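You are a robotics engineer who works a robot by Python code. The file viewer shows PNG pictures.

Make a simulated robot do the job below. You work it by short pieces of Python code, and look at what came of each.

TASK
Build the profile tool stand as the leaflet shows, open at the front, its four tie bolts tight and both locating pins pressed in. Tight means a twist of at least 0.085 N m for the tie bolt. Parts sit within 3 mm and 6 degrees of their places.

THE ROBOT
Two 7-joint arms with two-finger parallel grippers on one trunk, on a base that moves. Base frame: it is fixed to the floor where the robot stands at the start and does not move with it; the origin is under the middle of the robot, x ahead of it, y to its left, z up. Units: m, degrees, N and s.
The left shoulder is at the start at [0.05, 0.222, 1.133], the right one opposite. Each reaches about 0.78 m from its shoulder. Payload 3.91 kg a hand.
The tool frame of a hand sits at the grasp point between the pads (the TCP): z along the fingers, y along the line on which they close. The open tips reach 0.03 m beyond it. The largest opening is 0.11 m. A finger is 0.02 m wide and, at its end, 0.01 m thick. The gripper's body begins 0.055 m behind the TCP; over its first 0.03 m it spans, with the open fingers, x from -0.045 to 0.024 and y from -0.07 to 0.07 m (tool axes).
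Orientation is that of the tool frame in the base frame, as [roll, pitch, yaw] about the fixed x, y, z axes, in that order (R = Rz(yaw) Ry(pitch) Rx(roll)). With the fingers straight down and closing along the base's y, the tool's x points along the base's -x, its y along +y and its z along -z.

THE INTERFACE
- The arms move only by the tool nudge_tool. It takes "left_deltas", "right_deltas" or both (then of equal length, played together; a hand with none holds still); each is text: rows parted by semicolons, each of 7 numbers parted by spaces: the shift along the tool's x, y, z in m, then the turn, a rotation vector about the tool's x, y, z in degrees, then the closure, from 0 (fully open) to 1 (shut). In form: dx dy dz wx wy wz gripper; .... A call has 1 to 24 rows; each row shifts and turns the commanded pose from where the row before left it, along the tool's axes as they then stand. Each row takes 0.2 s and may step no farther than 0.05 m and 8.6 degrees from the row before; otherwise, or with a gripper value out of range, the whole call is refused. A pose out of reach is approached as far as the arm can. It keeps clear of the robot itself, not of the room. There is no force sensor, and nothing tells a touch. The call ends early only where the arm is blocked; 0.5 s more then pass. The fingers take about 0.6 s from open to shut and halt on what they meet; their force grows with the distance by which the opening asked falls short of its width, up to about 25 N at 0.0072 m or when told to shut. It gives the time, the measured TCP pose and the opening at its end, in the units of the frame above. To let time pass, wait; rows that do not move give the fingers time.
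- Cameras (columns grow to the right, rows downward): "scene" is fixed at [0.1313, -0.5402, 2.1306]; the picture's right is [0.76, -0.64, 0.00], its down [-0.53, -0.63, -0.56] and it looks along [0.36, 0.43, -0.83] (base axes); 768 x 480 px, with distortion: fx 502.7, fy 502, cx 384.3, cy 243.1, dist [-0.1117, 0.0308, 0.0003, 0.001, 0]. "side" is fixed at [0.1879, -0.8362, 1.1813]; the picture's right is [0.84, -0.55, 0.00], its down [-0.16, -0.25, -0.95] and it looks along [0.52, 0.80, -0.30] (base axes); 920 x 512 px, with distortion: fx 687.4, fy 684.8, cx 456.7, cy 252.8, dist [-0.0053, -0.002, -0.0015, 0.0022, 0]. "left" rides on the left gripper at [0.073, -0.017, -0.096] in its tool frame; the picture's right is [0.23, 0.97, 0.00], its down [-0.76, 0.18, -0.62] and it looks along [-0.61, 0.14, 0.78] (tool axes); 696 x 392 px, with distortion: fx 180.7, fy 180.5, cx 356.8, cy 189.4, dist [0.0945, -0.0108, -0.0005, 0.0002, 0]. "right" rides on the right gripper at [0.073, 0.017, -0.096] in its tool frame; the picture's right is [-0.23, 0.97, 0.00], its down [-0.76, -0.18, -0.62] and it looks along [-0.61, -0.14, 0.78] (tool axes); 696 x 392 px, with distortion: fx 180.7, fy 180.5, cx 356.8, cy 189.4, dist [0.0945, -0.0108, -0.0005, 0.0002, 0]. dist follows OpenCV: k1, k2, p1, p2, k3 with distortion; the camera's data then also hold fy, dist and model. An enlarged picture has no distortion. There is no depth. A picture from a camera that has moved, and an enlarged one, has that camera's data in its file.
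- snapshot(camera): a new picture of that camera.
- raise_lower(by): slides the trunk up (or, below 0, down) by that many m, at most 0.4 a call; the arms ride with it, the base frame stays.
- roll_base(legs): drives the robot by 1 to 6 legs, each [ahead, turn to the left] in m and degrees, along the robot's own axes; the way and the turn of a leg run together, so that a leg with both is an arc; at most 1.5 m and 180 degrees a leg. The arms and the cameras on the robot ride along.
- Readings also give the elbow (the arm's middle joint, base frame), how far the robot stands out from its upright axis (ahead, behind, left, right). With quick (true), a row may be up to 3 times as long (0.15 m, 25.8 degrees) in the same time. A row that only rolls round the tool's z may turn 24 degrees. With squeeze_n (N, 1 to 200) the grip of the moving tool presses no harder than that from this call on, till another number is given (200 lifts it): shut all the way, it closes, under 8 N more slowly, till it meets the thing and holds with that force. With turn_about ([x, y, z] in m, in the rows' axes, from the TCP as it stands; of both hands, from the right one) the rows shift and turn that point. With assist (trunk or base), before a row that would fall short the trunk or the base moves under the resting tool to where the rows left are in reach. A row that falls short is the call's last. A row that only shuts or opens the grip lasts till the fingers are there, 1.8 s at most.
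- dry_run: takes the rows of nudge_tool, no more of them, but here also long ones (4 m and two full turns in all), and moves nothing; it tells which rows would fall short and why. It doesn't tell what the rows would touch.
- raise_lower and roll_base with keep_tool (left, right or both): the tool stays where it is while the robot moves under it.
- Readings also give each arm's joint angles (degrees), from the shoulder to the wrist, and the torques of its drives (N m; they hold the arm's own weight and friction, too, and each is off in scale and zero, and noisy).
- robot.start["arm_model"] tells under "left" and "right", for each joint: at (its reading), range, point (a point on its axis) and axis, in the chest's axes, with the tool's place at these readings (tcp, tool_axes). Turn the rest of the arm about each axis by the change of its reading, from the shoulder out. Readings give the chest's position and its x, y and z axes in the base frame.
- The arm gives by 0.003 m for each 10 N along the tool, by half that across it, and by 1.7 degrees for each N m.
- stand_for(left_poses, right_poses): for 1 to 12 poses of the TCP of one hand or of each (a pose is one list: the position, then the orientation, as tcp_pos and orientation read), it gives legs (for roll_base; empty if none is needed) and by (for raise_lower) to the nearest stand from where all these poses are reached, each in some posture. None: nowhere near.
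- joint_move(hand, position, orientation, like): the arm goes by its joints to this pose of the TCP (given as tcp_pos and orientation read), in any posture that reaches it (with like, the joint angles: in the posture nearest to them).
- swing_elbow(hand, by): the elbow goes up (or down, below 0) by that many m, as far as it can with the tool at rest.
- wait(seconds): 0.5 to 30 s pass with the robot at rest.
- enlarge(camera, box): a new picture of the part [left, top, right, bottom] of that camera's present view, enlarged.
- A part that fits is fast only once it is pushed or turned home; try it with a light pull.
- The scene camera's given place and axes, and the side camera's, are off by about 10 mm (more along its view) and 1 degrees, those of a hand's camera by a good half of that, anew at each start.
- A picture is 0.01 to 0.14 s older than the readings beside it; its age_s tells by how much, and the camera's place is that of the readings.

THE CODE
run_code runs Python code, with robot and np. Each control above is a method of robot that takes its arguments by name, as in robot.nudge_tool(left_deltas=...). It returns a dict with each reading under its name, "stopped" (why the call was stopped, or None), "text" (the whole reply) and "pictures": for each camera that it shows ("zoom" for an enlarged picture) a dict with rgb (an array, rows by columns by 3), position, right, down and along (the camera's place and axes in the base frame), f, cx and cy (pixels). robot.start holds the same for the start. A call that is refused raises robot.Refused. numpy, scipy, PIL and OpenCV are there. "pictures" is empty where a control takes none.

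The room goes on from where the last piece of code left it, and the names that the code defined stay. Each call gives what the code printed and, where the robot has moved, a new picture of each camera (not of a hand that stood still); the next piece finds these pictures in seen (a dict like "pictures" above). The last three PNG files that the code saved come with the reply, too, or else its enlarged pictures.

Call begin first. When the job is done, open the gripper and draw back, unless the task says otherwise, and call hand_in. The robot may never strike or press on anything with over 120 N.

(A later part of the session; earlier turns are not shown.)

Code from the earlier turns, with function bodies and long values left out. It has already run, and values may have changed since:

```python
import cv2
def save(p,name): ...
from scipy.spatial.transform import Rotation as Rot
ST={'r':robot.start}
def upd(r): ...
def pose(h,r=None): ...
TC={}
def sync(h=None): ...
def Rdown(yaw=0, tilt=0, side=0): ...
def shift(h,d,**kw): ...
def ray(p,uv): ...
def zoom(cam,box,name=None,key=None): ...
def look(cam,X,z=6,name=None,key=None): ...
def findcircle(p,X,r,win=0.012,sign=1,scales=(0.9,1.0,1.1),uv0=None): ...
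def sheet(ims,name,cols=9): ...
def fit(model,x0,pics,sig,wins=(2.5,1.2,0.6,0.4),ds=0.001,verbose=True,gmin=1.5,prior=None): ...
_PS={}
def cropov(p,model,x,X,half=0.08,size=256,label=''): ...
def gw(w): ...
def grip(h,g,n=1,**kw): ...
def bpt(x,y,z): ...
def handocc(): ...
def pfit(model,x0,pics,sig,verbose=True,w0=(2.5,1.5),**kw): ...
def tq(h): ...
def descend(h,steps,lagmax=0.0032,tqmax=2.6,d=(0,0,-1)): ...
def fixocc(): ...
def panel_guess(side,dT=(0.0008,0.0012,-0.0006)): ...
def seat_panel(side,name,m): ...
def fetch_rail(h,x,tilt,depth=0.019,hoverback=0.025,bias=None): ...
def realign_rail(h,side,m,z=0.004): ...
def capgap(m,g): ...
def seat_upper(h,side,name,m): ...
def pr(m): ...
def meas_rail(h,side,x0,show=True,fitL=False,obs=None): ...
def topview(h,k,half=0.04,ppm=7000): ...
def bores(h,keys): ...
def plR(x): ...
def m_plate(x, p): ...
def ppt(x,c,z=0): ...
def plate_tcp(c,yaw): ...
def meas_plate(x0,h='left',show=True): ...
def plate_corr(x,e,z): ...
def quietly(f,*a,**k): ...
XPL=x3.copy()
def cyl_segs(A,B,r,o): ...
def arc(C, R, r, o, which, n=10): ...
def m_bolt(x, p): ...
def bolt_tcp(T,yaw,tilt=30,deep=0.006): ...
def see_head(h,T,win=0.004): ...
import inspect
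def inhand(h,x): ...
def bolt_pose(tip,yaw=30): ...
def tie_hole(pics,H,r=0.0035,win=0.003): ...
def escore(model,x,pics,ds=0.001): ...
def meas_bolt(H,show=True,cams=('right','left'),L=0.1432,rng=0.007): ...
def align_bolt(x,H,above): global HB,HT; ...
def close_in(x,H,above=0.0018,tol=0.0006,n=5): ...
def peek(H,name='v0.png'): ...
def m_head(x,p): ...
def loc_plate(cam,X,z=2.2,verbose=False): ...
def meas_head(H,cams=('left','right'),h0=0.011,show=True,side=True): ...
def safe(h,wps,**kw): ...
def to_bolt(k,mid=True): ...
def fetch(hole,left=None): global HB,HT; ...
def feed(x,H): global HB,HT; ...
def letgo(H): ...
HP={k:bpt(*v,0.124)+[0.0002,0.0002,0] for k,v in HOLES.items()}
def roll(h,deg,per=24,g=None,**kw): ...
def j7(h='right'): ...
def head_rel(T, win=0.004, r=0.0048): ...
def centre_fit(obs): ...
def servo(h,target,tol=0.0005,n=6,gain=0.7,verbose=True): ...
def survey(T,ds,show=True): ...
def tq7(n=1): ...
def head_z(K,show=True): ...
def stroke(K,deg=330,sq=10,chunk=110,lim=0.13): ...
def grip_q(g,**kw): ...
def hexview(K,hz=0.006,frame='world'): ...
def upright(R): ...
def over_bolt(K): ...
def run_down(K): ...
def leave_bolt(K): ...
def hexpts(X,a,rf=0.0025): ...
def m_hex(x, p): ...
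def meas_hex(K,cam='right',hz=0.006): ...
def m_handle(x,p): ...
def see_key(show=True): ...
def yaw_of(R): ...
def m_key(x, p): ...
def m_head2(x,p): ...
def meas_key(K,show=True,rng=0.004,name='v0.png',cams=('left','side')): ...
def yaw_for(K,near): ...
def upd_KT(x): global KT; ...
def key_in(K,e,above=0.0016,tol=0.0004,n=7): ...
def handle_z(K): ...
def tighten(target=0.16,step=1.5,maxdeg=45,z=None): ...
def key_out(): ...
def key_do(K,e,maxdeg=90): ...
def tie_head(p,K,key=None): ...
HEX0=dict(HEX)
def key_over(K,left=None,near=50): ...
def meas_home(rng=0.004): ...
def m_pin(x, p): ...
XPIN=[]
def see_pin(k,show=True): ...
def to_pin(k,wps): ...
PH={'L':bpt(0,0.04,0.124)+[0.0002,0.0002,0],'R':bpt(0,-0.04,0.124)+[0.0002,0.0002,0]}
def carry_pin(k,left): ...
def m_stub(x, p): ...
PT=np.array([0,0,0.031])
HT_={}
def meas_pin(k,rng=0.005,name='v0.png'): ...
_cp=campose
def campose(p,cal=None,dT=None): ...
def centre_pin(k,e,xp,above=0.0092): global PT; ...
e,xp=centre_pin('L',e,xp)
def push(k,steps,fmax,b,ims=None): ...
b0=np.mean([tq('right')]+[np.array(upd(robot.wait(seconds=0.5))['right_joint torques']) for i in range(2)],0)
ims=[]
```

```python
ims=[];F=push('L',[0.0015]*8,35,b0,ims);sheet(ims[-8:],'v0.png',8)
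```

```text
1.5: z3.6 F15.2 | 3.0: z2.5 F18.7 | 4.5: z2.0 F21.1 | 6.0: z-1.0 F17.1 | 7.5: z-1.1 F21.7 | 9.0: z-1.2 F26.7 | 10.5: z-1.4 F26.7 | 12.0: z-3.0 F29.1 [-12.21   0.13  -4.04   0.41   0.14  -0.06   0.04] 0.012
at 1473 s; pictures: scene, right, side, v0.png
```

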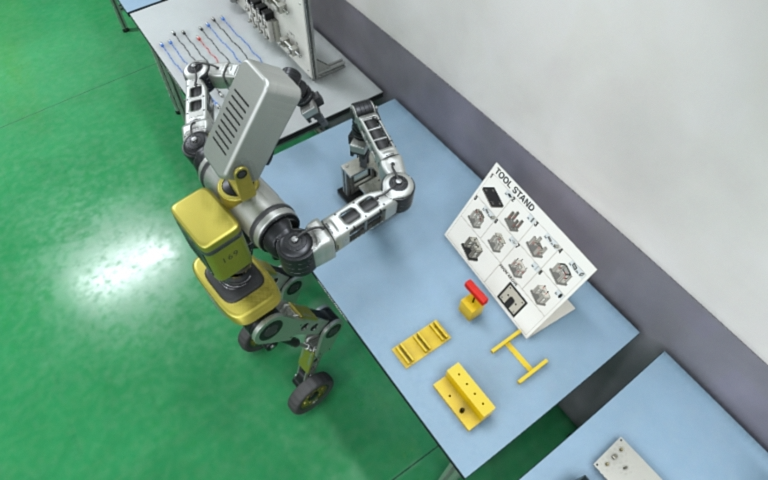

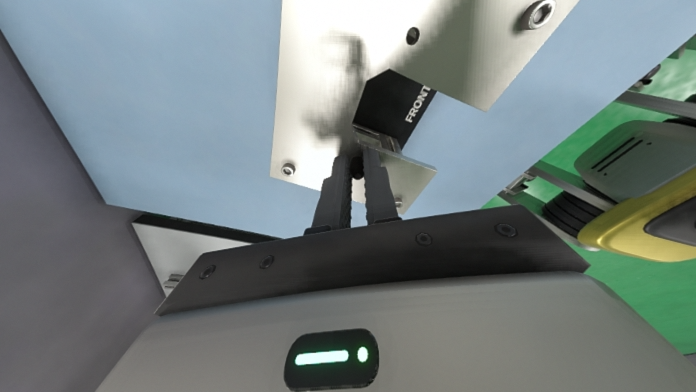

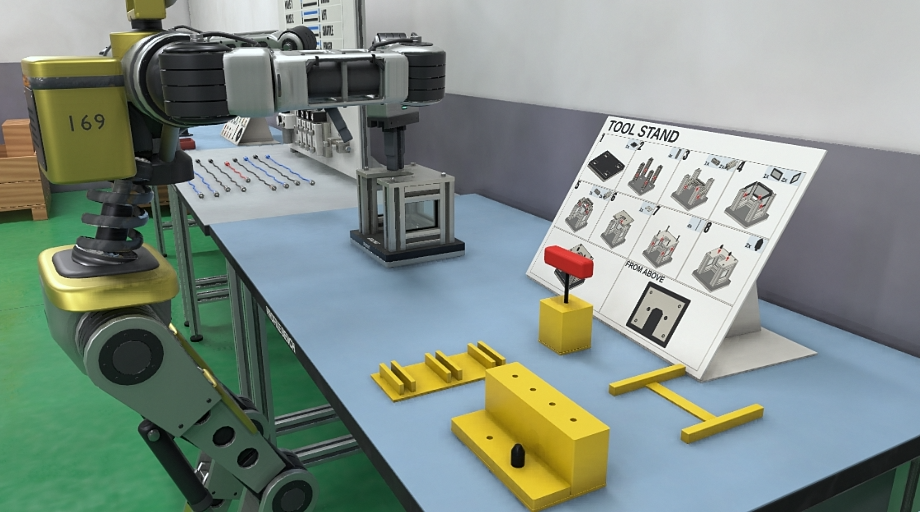

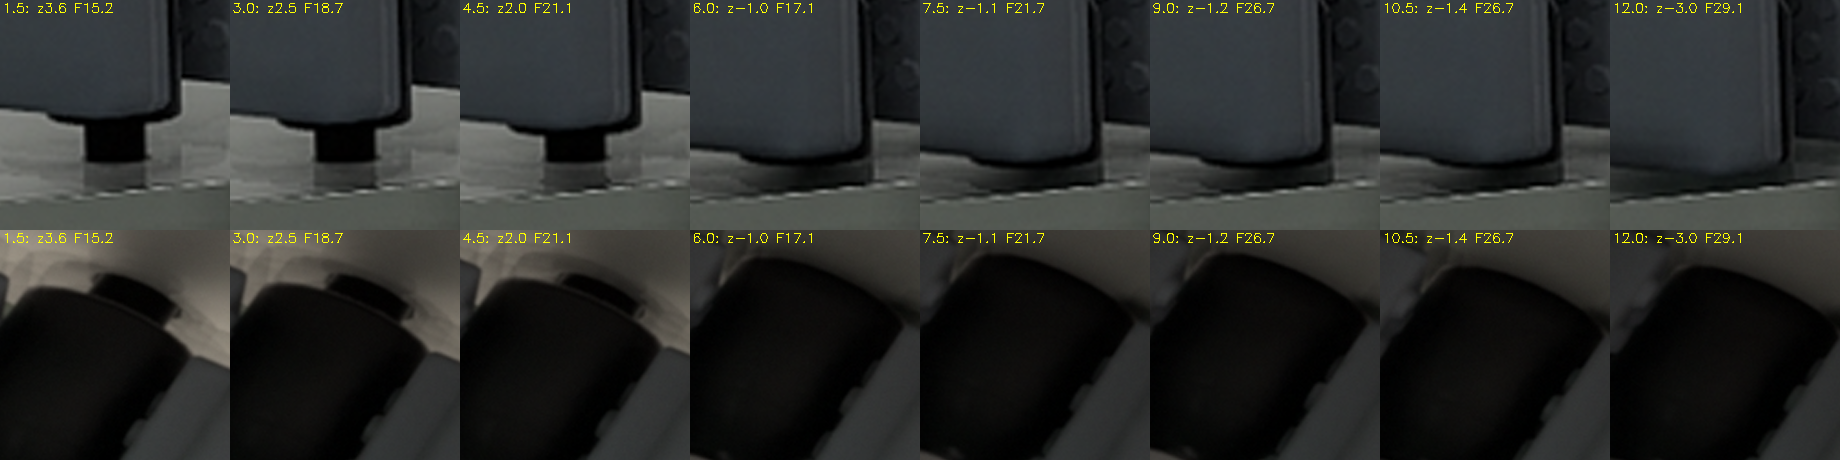

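```python
def unload_pull(k,b):
    log=[]
    for i in range(14):
        F=-(tq('right')-b)[0]/0.42;log.append('%.1f/z%.1f'%(F,(pose('right')[0][2]-PH[k][2]-0.031)*1000))
        if F<-3.5: break
        shift('right',[0,0,0.002 if F>8 else 0.001],step=0.001,quiet=True)
    print(' '.join(log));im=cropov(look('left',PH[k]+[0,0,0.006],6),None,0,PH[k]+[0,0,0.006],0.014,420,label='pulled')
    shift('right',[0,0,-0.001],quiet=True);grip('right',gw(0.016));grip('right',gw(0.028));shift('right',[0,0,0.045],step=0.012,quiet=True);return im
def check_pin(k,extra=[]):
    m_pin.stub=False;H=PH[k];ps=[look(c,H+[0,0,0.01],6) for c in('side','left')]
    for p in ps: p['occ']=handocc()
    x0=np.r_[H,XPIN[0][3:]];x=pfit(m_pin,x0,ps[:1],[0.0005,0.0005,0.002,0.03,0.03,0,0,0,0,0,0]);print(k,'shoulder-hole',np.round((x[:3]-H)*1000,2),'lean',np.round(np.degrees(x[3:5]),1))
    sheet([cropov(ps[0],m_pin,x,H+[0,0,0.009],0.016,420)]+[cropov(p,None,x,H+[0,0,0.009],0.016,420) for p in ps]+extra,'v0.png',4)
im=unload_pull('L',b0);check_pin('L',[im])
```

```text
29.1/z-3.0 22.9/z-3.2 18.1/z-3.2 13.0/z-3.2 4.1/z-3.2 2.8/z-3.2 4.8/z-3.2 0.4/z-3.2 -4.2/z-3.2
right width 0.0157
right width 0.0278
  fit [('side', 53, 54, 0.1)]
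L shoulder-hole [-0.01  0.08 -0.9 ] lean [1.8 3.7]
at 1479 s; pictures: scene, right, side, v0.png
```

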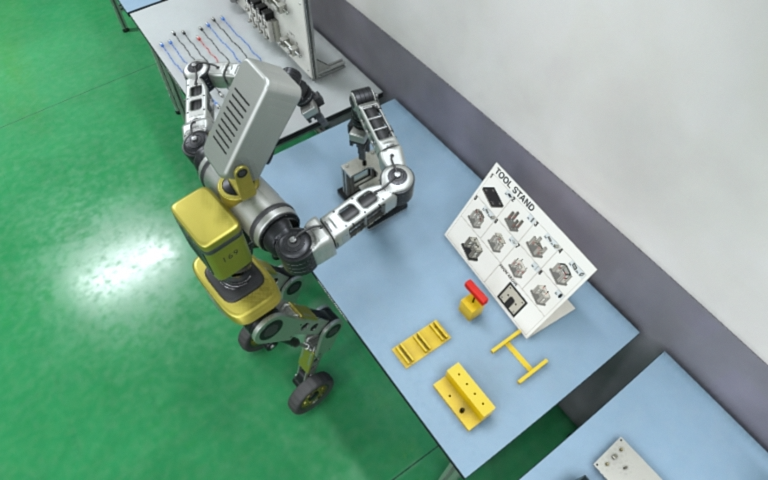

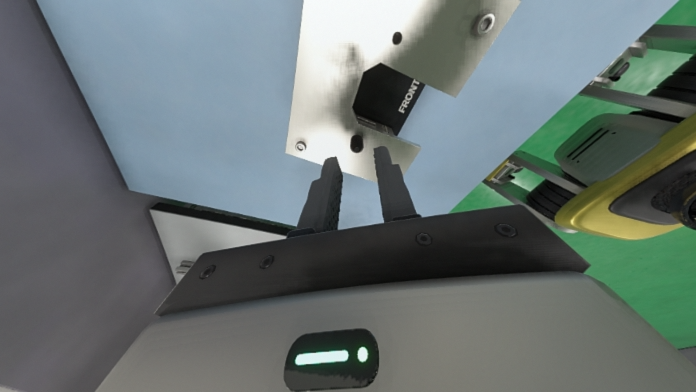

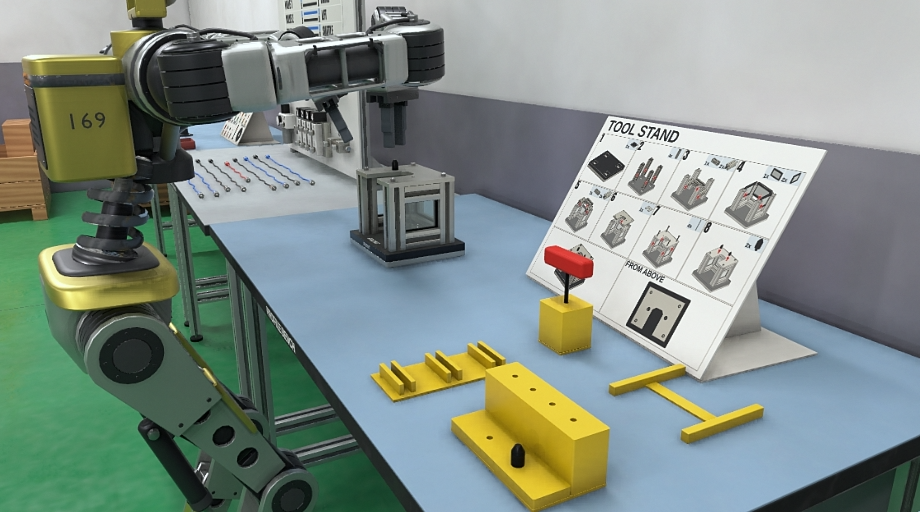

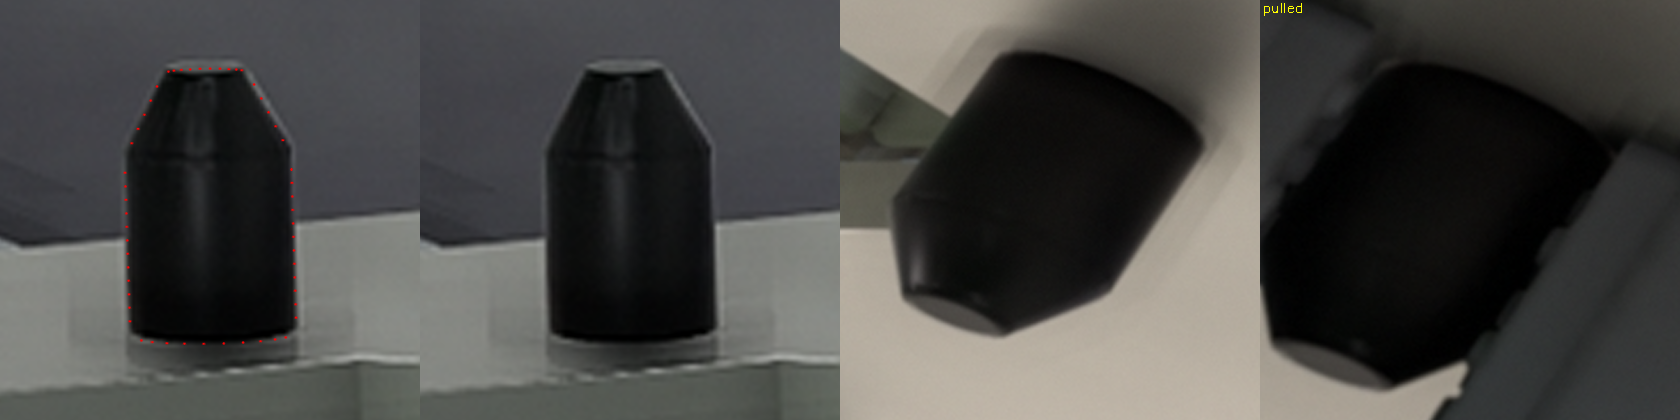

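```python
t0=TC['right'][0]
d=to_pin(1,[(np.r_[t0[:2],1.05],Rdown(120,0)),(np.array([0.76,0.2,1.05]),Rdown(80,0)),(np.array([0.74,0.03,1.05]),Rdown(40,0)),(np.array([0.68,-0.17,1.05]),Rdown(5,0))])
```

```text
fit [('right', 41, 44, 0.1)]
  pin in tool [-0.4  0.3 61.2] reading [ 0.5234 -0.4097  0.8772]
 down 12:1.8/0.4 22:1.5/1.4 27:0.2/1.2 31:0.7/0.8
  fit [('right', 37, 44, 0.09)]
  pin in tool [-0.5  0.6 31.3] reading [ 0.5238 -0.4103  0.8471]
at 1491 s; pictures: scene, right, side, v0.png
```

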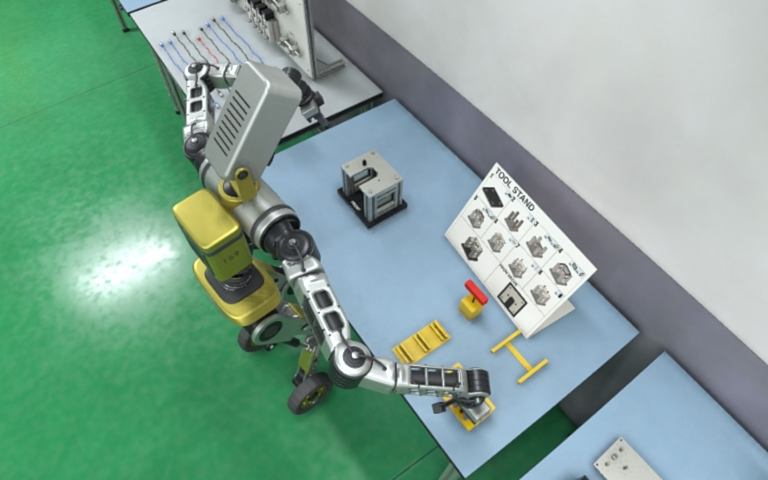

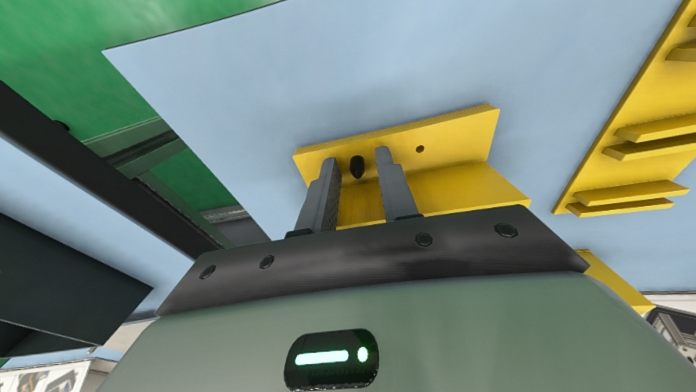

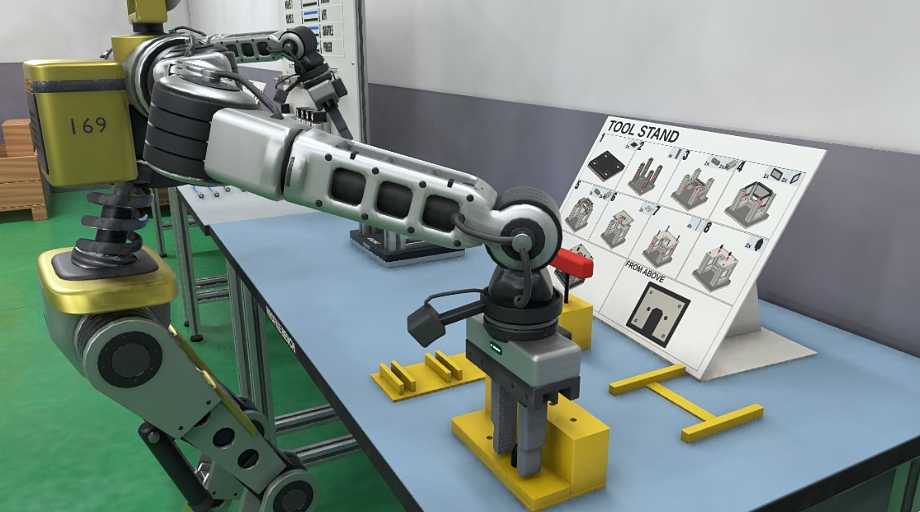

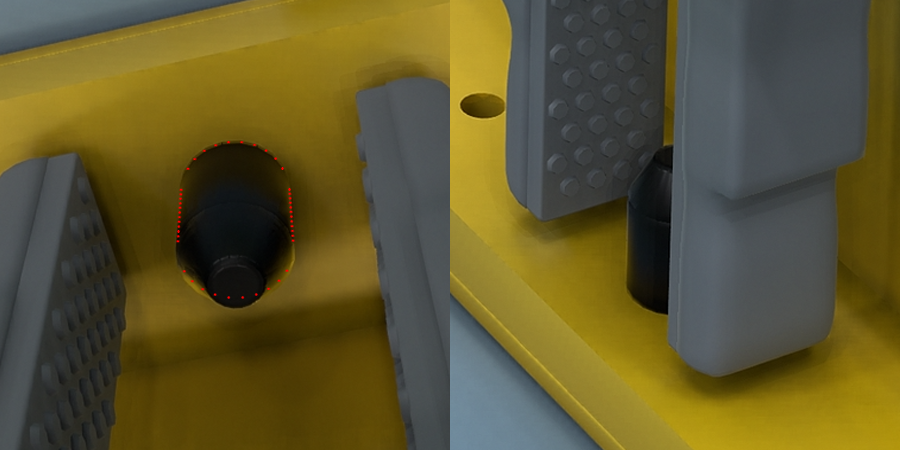

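```python
shift('right',[0,0,0.0006],quiet=True)
grip('right',gw(0.018));r=grip('right',1.0,squeeze_n=200);assert 0.010<r['right_width']<0.0135
assert descend('right',[0.003,0.004,0.006,0.012],d=(0,0,1))
def carry_pin(k,left):
    sync('right');t0=TC['right'][0];H=PH[k]
    safe('left',[left])
    safe('right',[(np.r_[t0[:2],1.03],upright(TC['right'][1])),(np.array([0.68,-0.15,1.05]),Rdown(10,0)),(np.array([0.74,0.05,1.05]),Rdown(55,0)),(np.r_[H[:2]-[0.01,0.04],1.05],Rdown(105,0)),(np.r_[H[:2],1.03],Rdown(120,0)),(H+[0,0,0.031+0.007+0.008],Rdown(120,0))],step=0.03,ang=7)
carry_pin('R',(np.array([0.78,0.45,1.015]),Rdown(-25,25)))
PT=np.array([-0.003,-0.0005,0.0315]);e,xp=meas_pin('R',name='v1.png');e,xp=centre_pin('R',e,xp)
```

```text
right width 0.0175
right width 0.0116
 down 3:-0.6/0.9 7:-1.4/0.4 13:-0.1/0.3 25:-0.0/0.4
  ties [array([ 2. , -0. ,  1.9]), array([-0.3,  0.2,  0.1])] shoulder-hole [ 0.04  2.77 10.99] [2.85 6.85] in tool [-4.4 -0.4 31.4]
  ties [array([ 2. , -0.1,  1.8]), array([-0.3,  0.2,  0.1])] shoulder-hole [0.2  0.53 9.5 ] [2.85 6.78] in tool [-3.6 -1.  32.2]
  ties [array([ 2. , -0. ,  1.8]), array([-0.3,  0.2,  0.1])] shoulder-hole [-0.23 -0.23  9.24] [2.85 6.75] in tool [-3.9 -0.8 31.3]
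at 1507 s; pictures: scene, right, left, side, v1.png, v0.png
```

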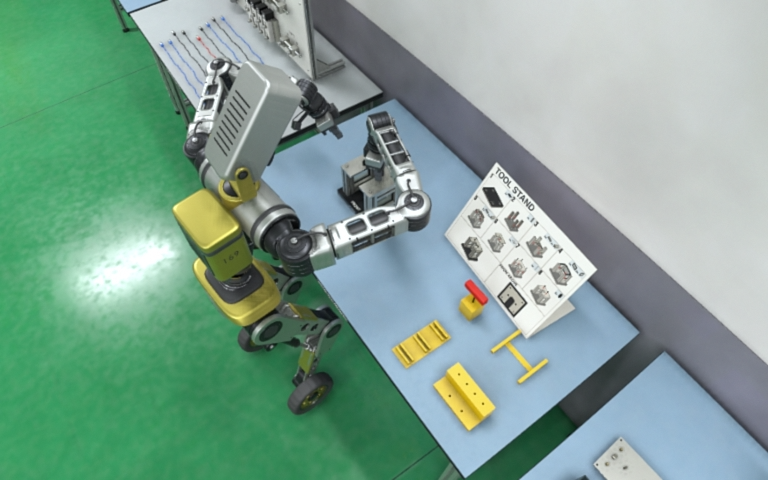

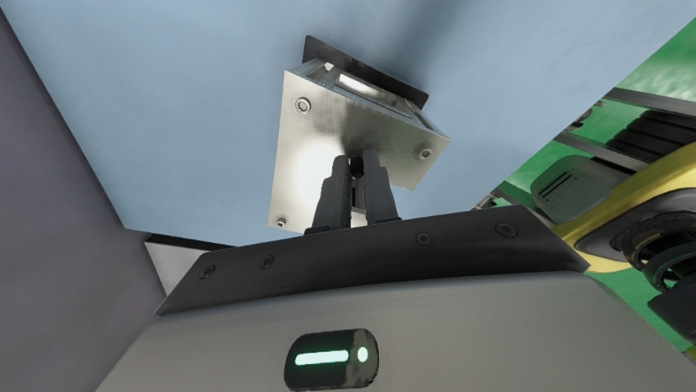

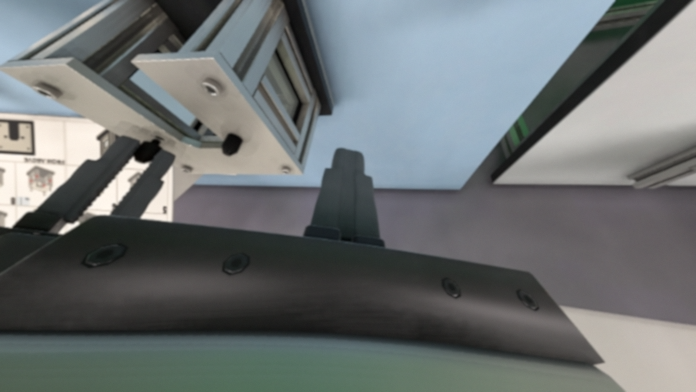

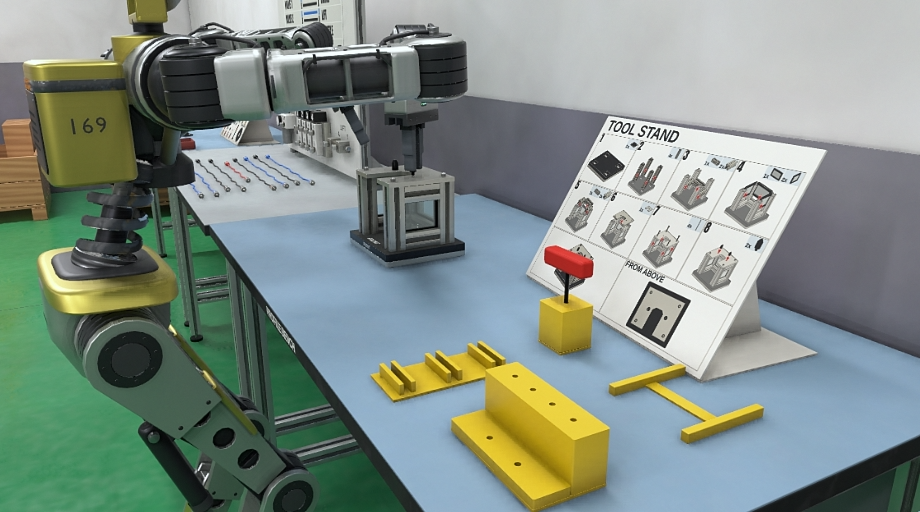

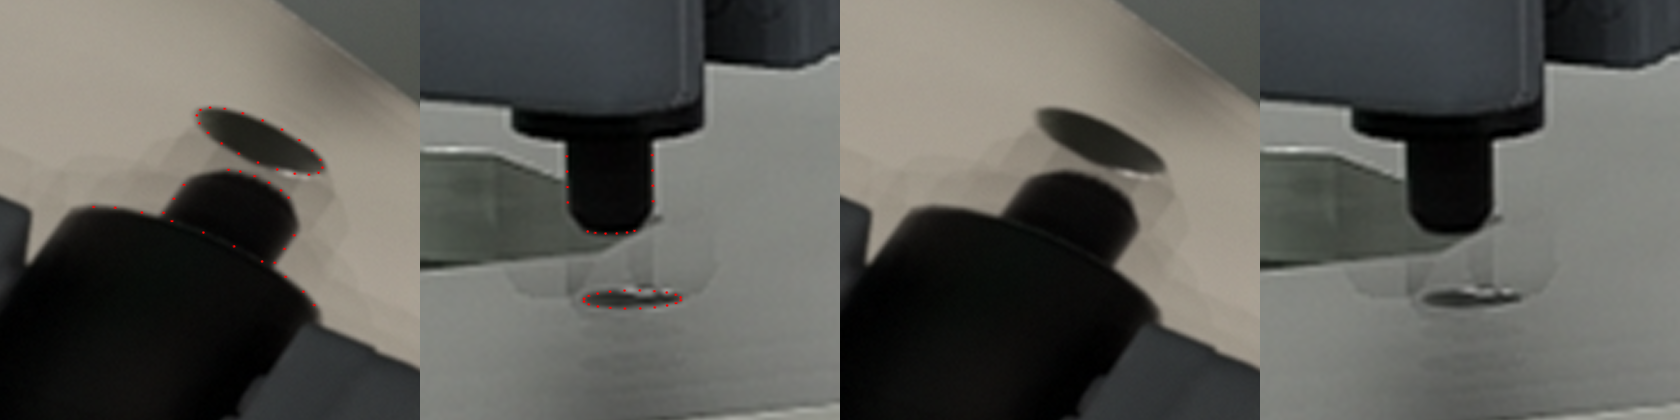

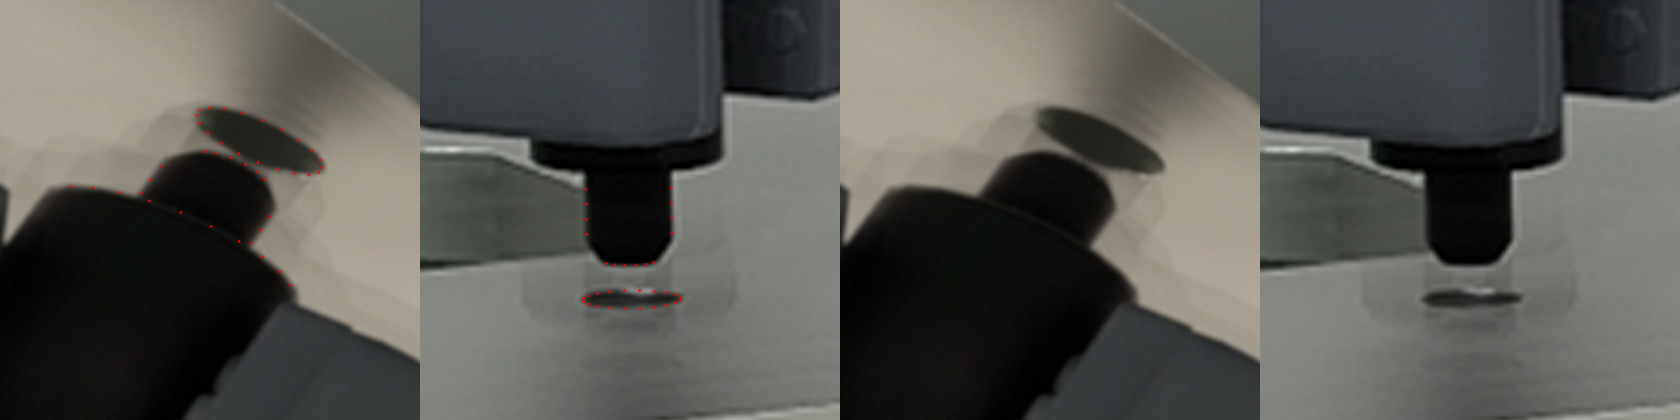

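```python
b0=np.mean([tq('right')]+[np.array(upd(robot.wait(seconds=0.5))['right_joint torques']) for i in range(2)],0);ims=[]
F=push('R',[0.003]+[0.0015]*10,25,b0,ims);sheet(ims,'v0.png',6)
```

```text
3.0: z8.9 F4.2 | 4.5: z5.9 F4.3 | 6.0: z5.4 F8.6 | 7.5: z6.0 F12.6 | 9.0: z4.0 F14.2 | 10.5: z3.3 F16.5 | 12.0: z3.0 F20.2 | 13.5: z0.5 F15.6 | 15.0: z0.4 F19.2 | 16.5: z0.4 F24.0 | 18.0: z0.4 F25.3 [-10.64  -0.07  -3.95   0.69   0.22  -0.01   0.  ] 0.0116
at 1514 s; pictures: scene, right, side, v0.png
```

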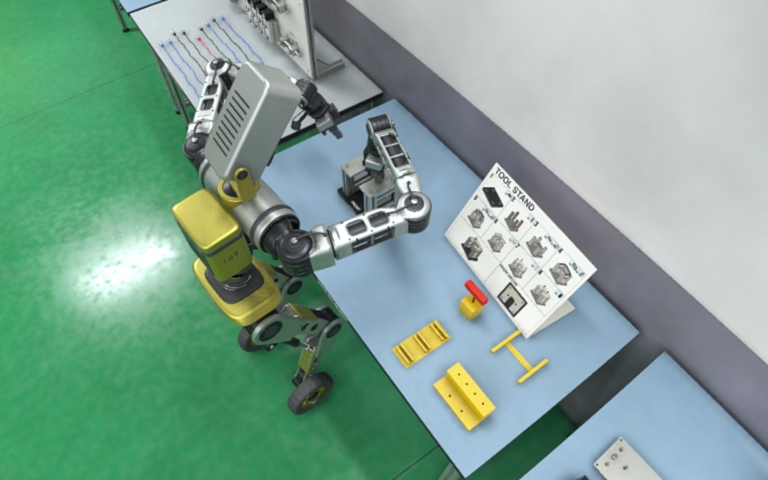

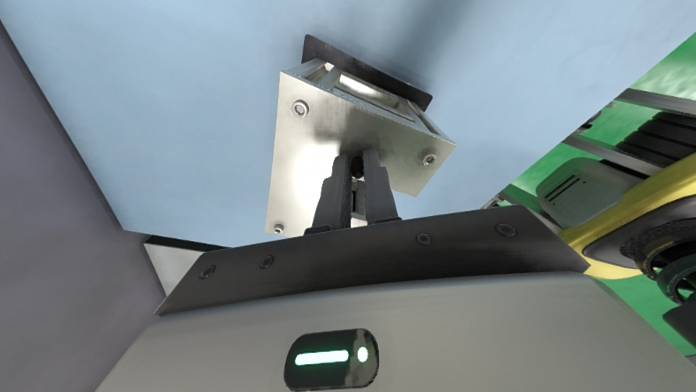

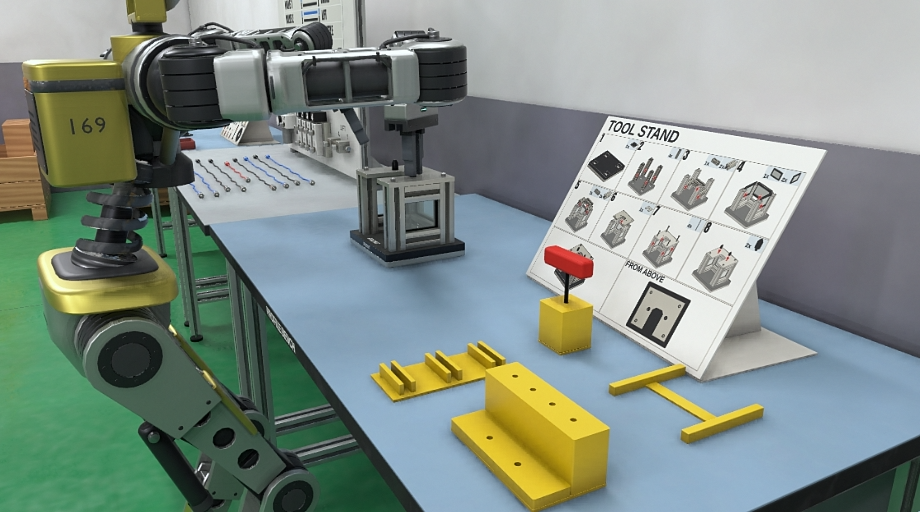

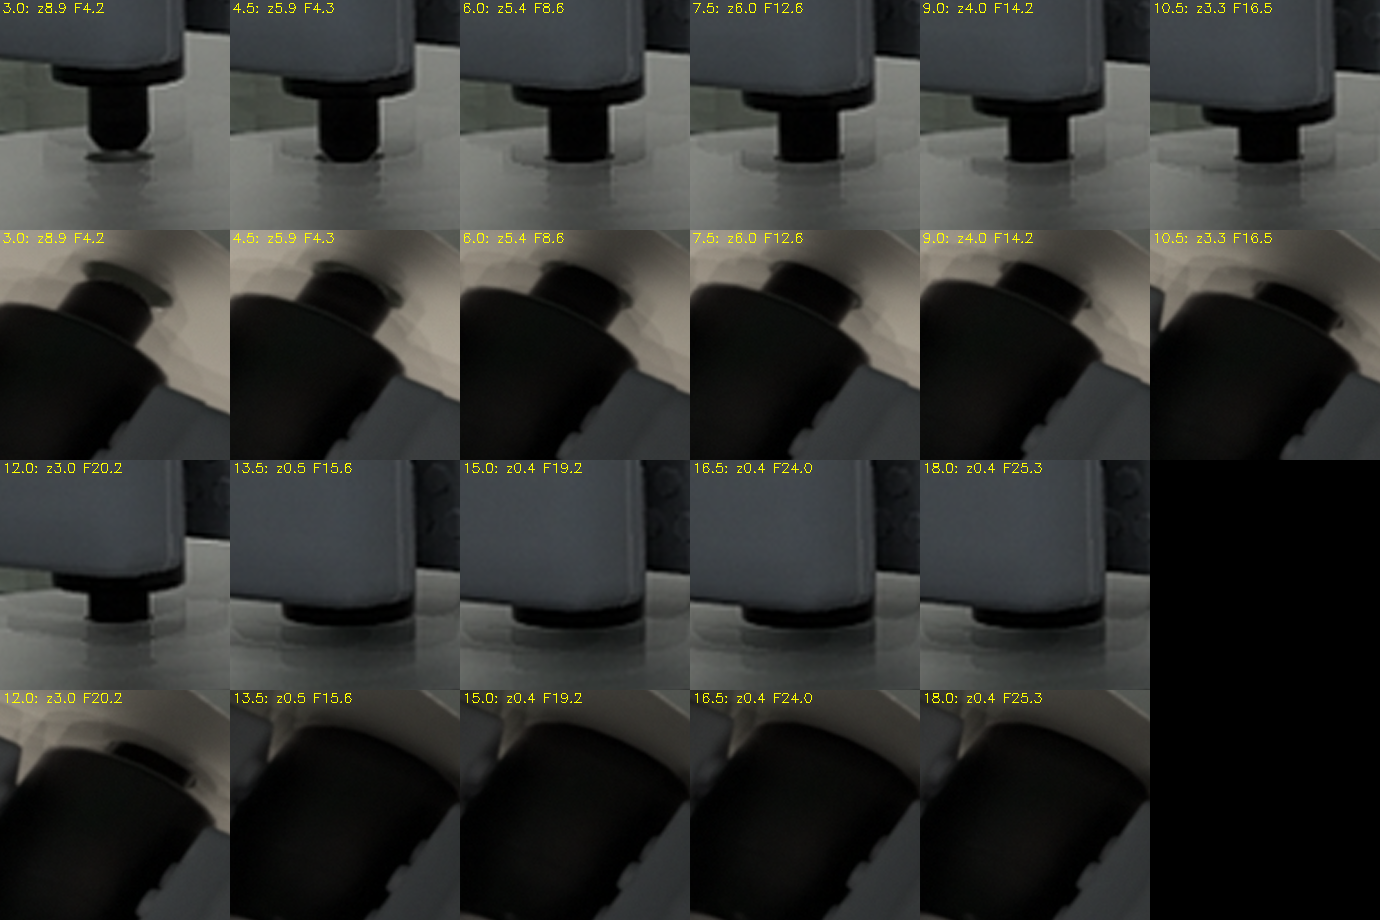

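```python
im=unload_pull('R',b0)
def check_pins():
    m_pin.stub=False;ims=[]
    for k in 'LR':
        H=PH[k];ps=[look(c,H+[0,0,0.01],6) for c in('side','left')]
        for p in ps: p['occ']=handocc()
        x0=np.r_[H,XPIN[0][3:]];x=pfit(m_pin,x0,ps[:1],[0.0005,0.0005,0.002,0,0,0,0,0,0,0,0],w0=(0.6,));print(k,'shoulder-hole',np.round((x[:3]-H)*1000,2))
        ims+=[cropov(ps[0],m_pin,x,H+[0,0,0.009],0.016,380),cropov(ps[1],None,x,H+[0,0,0.009],0.016,380)]
    sheet(ims,'v0.png',4)
check_pins()
```

```text
25.3/z0.4 20.6/z0.4 15.6/z0.4 9.4/z0.4 6.1/z0.4 3.5/z0.4 1.0/z0.4 -1.4/z0.4 -4.2/z0.4
right width 0.0154
right width 0.0279
  fit [('side', 40, 54, 0.14)]
L shoulder-hole [-0.03  0.1  -0.83]
  fit [('side', 46, 54, 0.08)]
R shoulder-hole [ 0.25 -0.08 -0.5 ]
at 1520 s; pictures: scene, right, side, v0.png
```

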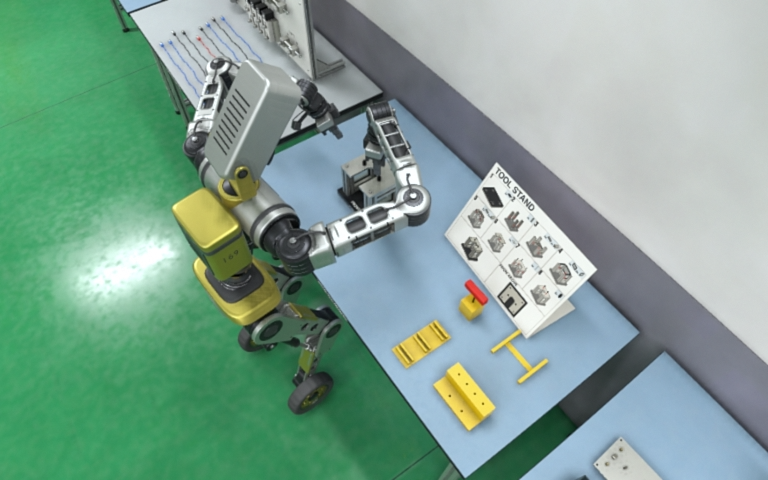

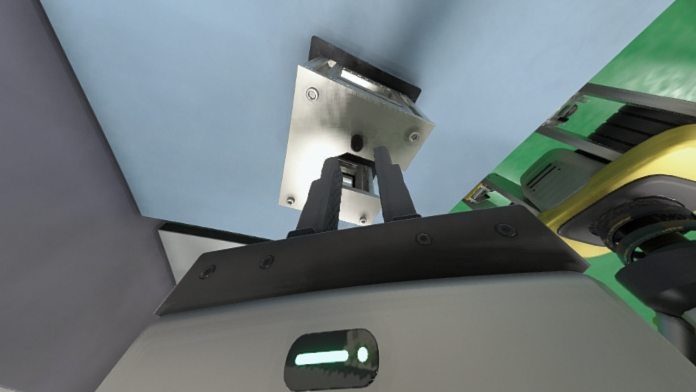

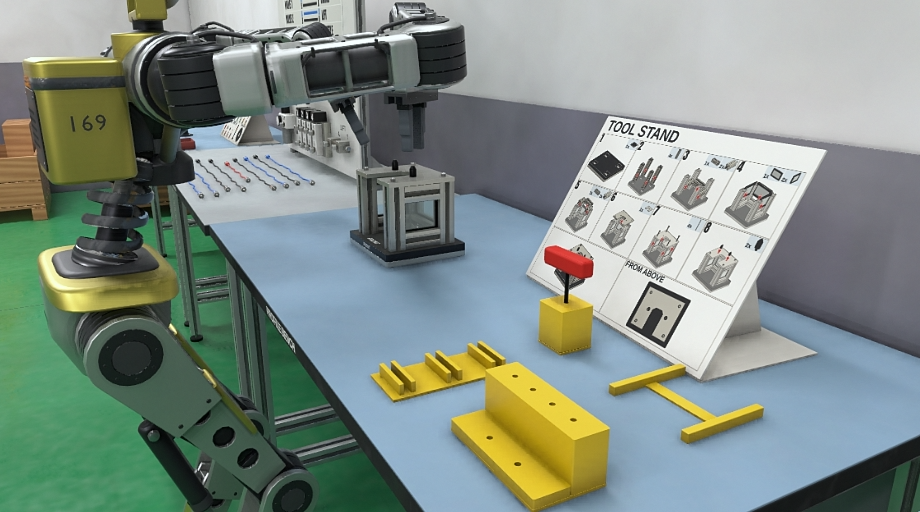

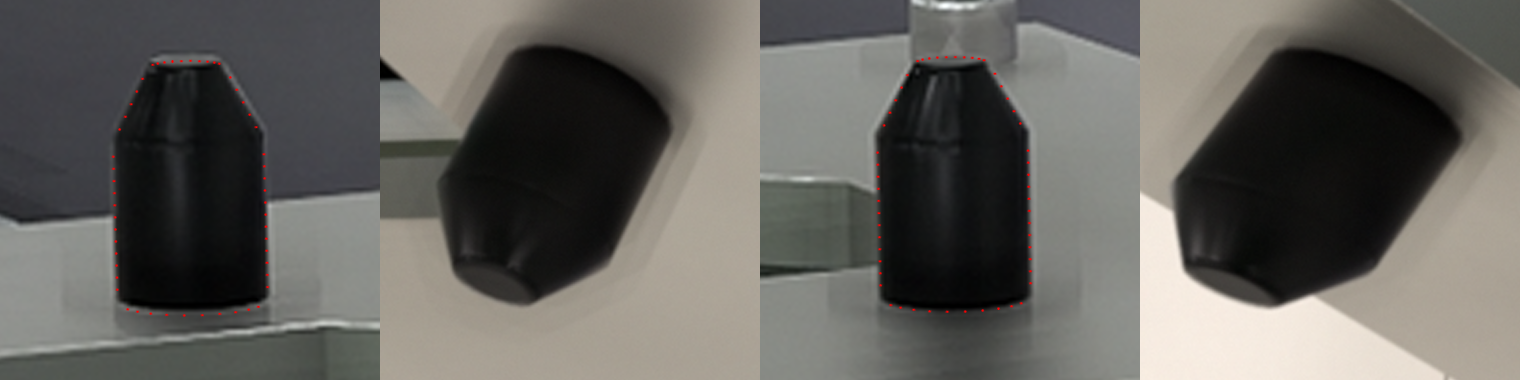

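```python
sync('right');safe('left',[(np.array([0.74,0.58,1.06]),Rdown(-20,25))])
t0=TC['right'][0];safe('right',[(np.r_[t0[:2],1.04],Rdown(120,0)),(np.r_[t0[:2],1.04],Rdown(20,0))],step=0.02,ang=8)
ims=[]
for k in ['BR','FR','FL','BL']:
    safe('right',[(HP[k]+[0,0,0.085],Rdown(20,0))],step=0.03)
    a,xx,im=meas_hex(k);ims.append(im);print(k,'hex now',round(a,1),'turned since finger-tight',round((HEX0[k]-a)%60,1))
sheet(ims,'v0.png',4)
```

```text
BR hex now 39.4 turned since finger-tight 28.0
FR hex now 29.9 turned since finger-tight 45.9
FL hex now 40.3 turned since finger-tight 31.2
BL hex now 52.7 turned since finger-tight 38.6
at 1530 s; pictures: scene, right, left, side, v0.png
```

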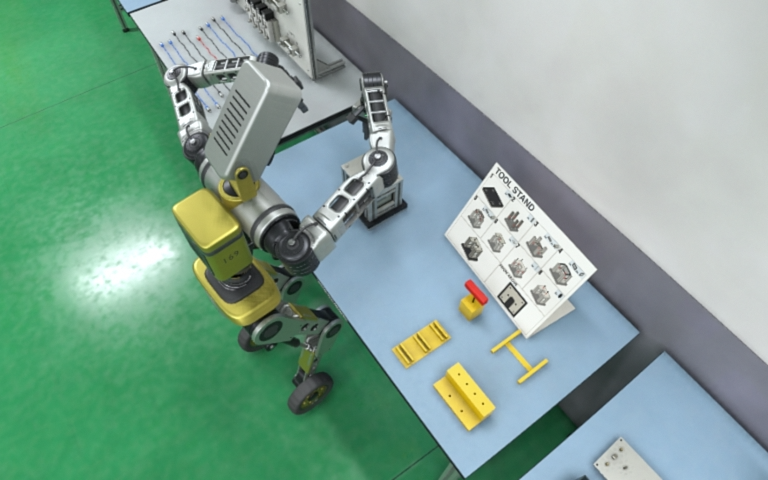

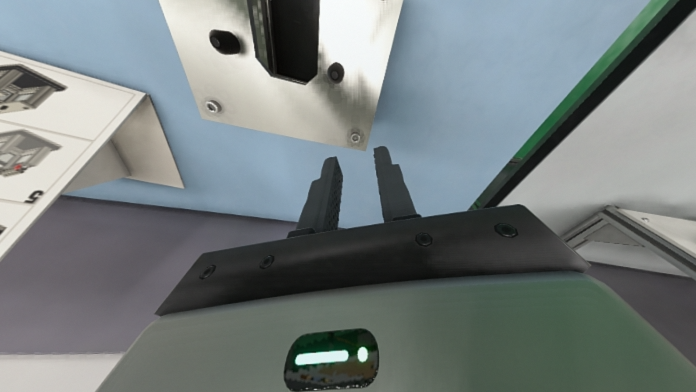

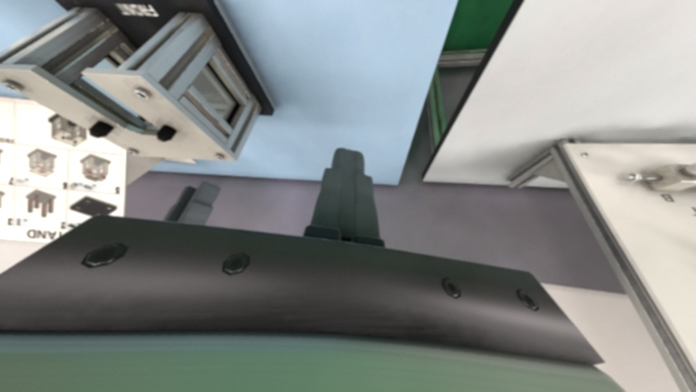

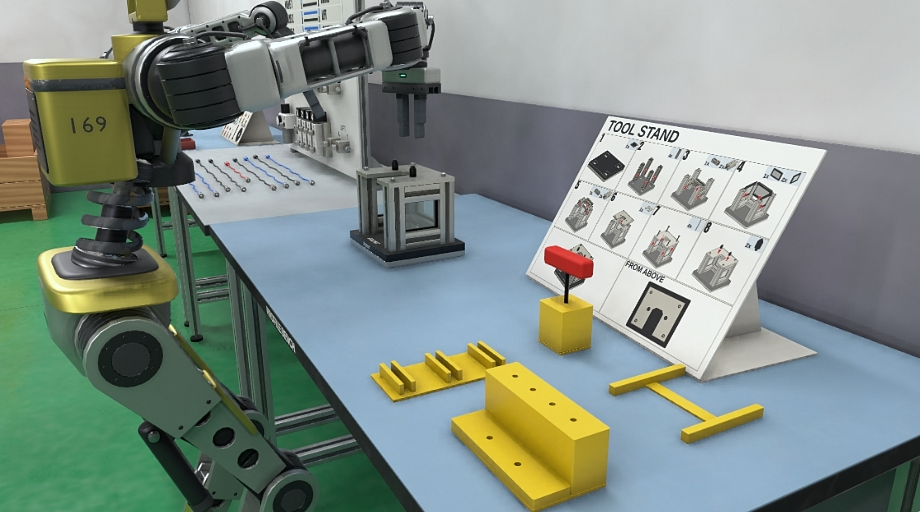

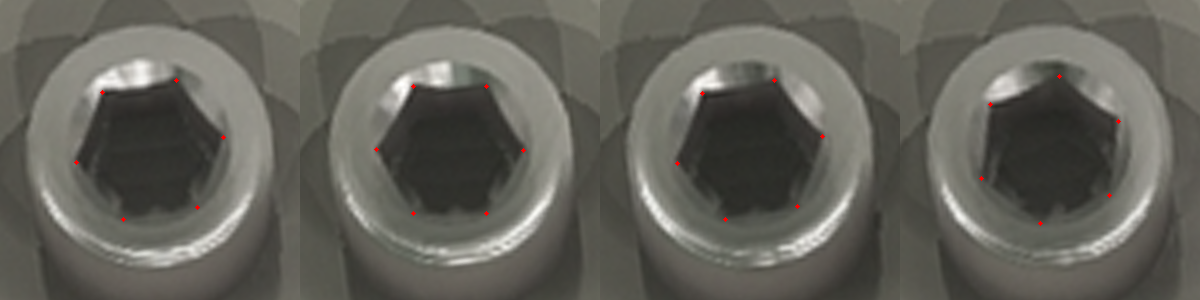

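```python
t0=TC['right'][0]
safe('right',[(np.r_[t0[:2],1.10],Rdown(20,0)),(np.array([0.72,0.12,1.12]),Rdown(20,10)),(np.array([0.68,-0.05,1.13]),Rdown(20,10))],step=0.03)
safe('left',[(np.array([0.68,0.63,1.10]),Rdown(-15,15))])
grip('right',0.0,squeeze_n=200);grip('left',0.0)
upd(robot.wait(seconds=2))
Cc=bpt(0,0,0.06)
ps=[look('side',Cc,4),look('scene',Cc,6),look('left',Cc,3),look('right',Cc,3)]
sheet([cv2.resize(p['rgb'] if p['cam'] in('side','scene') else p['rgb'][::-1,::-1].copy(),(880,500)) for p in ps if p is not None],'v0.png',2)
for p in ps[:2]: p['occ']=handocc()
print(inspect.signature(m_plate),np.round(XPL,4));x=pfit(m_plate,XPL,ps[:2],[0.002]*3+[0.02]*3);print(np.round((x-XPL)[:3]*1000,2),np.round(np.degrees((x-XPL)[3:]),2))
save(zoom('side',[505,105,835,390]),'v1.png')
```

```text
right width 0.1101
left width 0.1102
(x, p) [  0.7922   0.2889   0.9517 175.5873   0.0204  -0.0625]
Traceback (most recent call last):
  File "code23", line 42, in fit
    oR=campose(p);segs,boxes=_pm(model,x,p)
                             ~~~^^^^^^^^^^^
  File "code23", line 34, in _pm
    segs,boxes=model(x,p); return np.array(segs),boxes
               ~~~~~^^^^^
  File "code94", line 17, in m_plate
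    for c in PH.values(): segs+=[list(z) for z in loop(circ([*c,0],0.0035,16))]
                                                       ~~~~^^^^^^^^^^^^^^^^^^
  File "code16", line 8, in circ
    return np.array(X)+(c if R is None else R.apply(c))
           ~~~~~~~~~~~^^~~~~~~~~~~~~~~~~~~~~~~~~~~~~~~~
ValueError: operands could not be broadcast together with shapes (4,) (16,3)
at 1539 s; pictures: scene, right, left, side, v0.png
```

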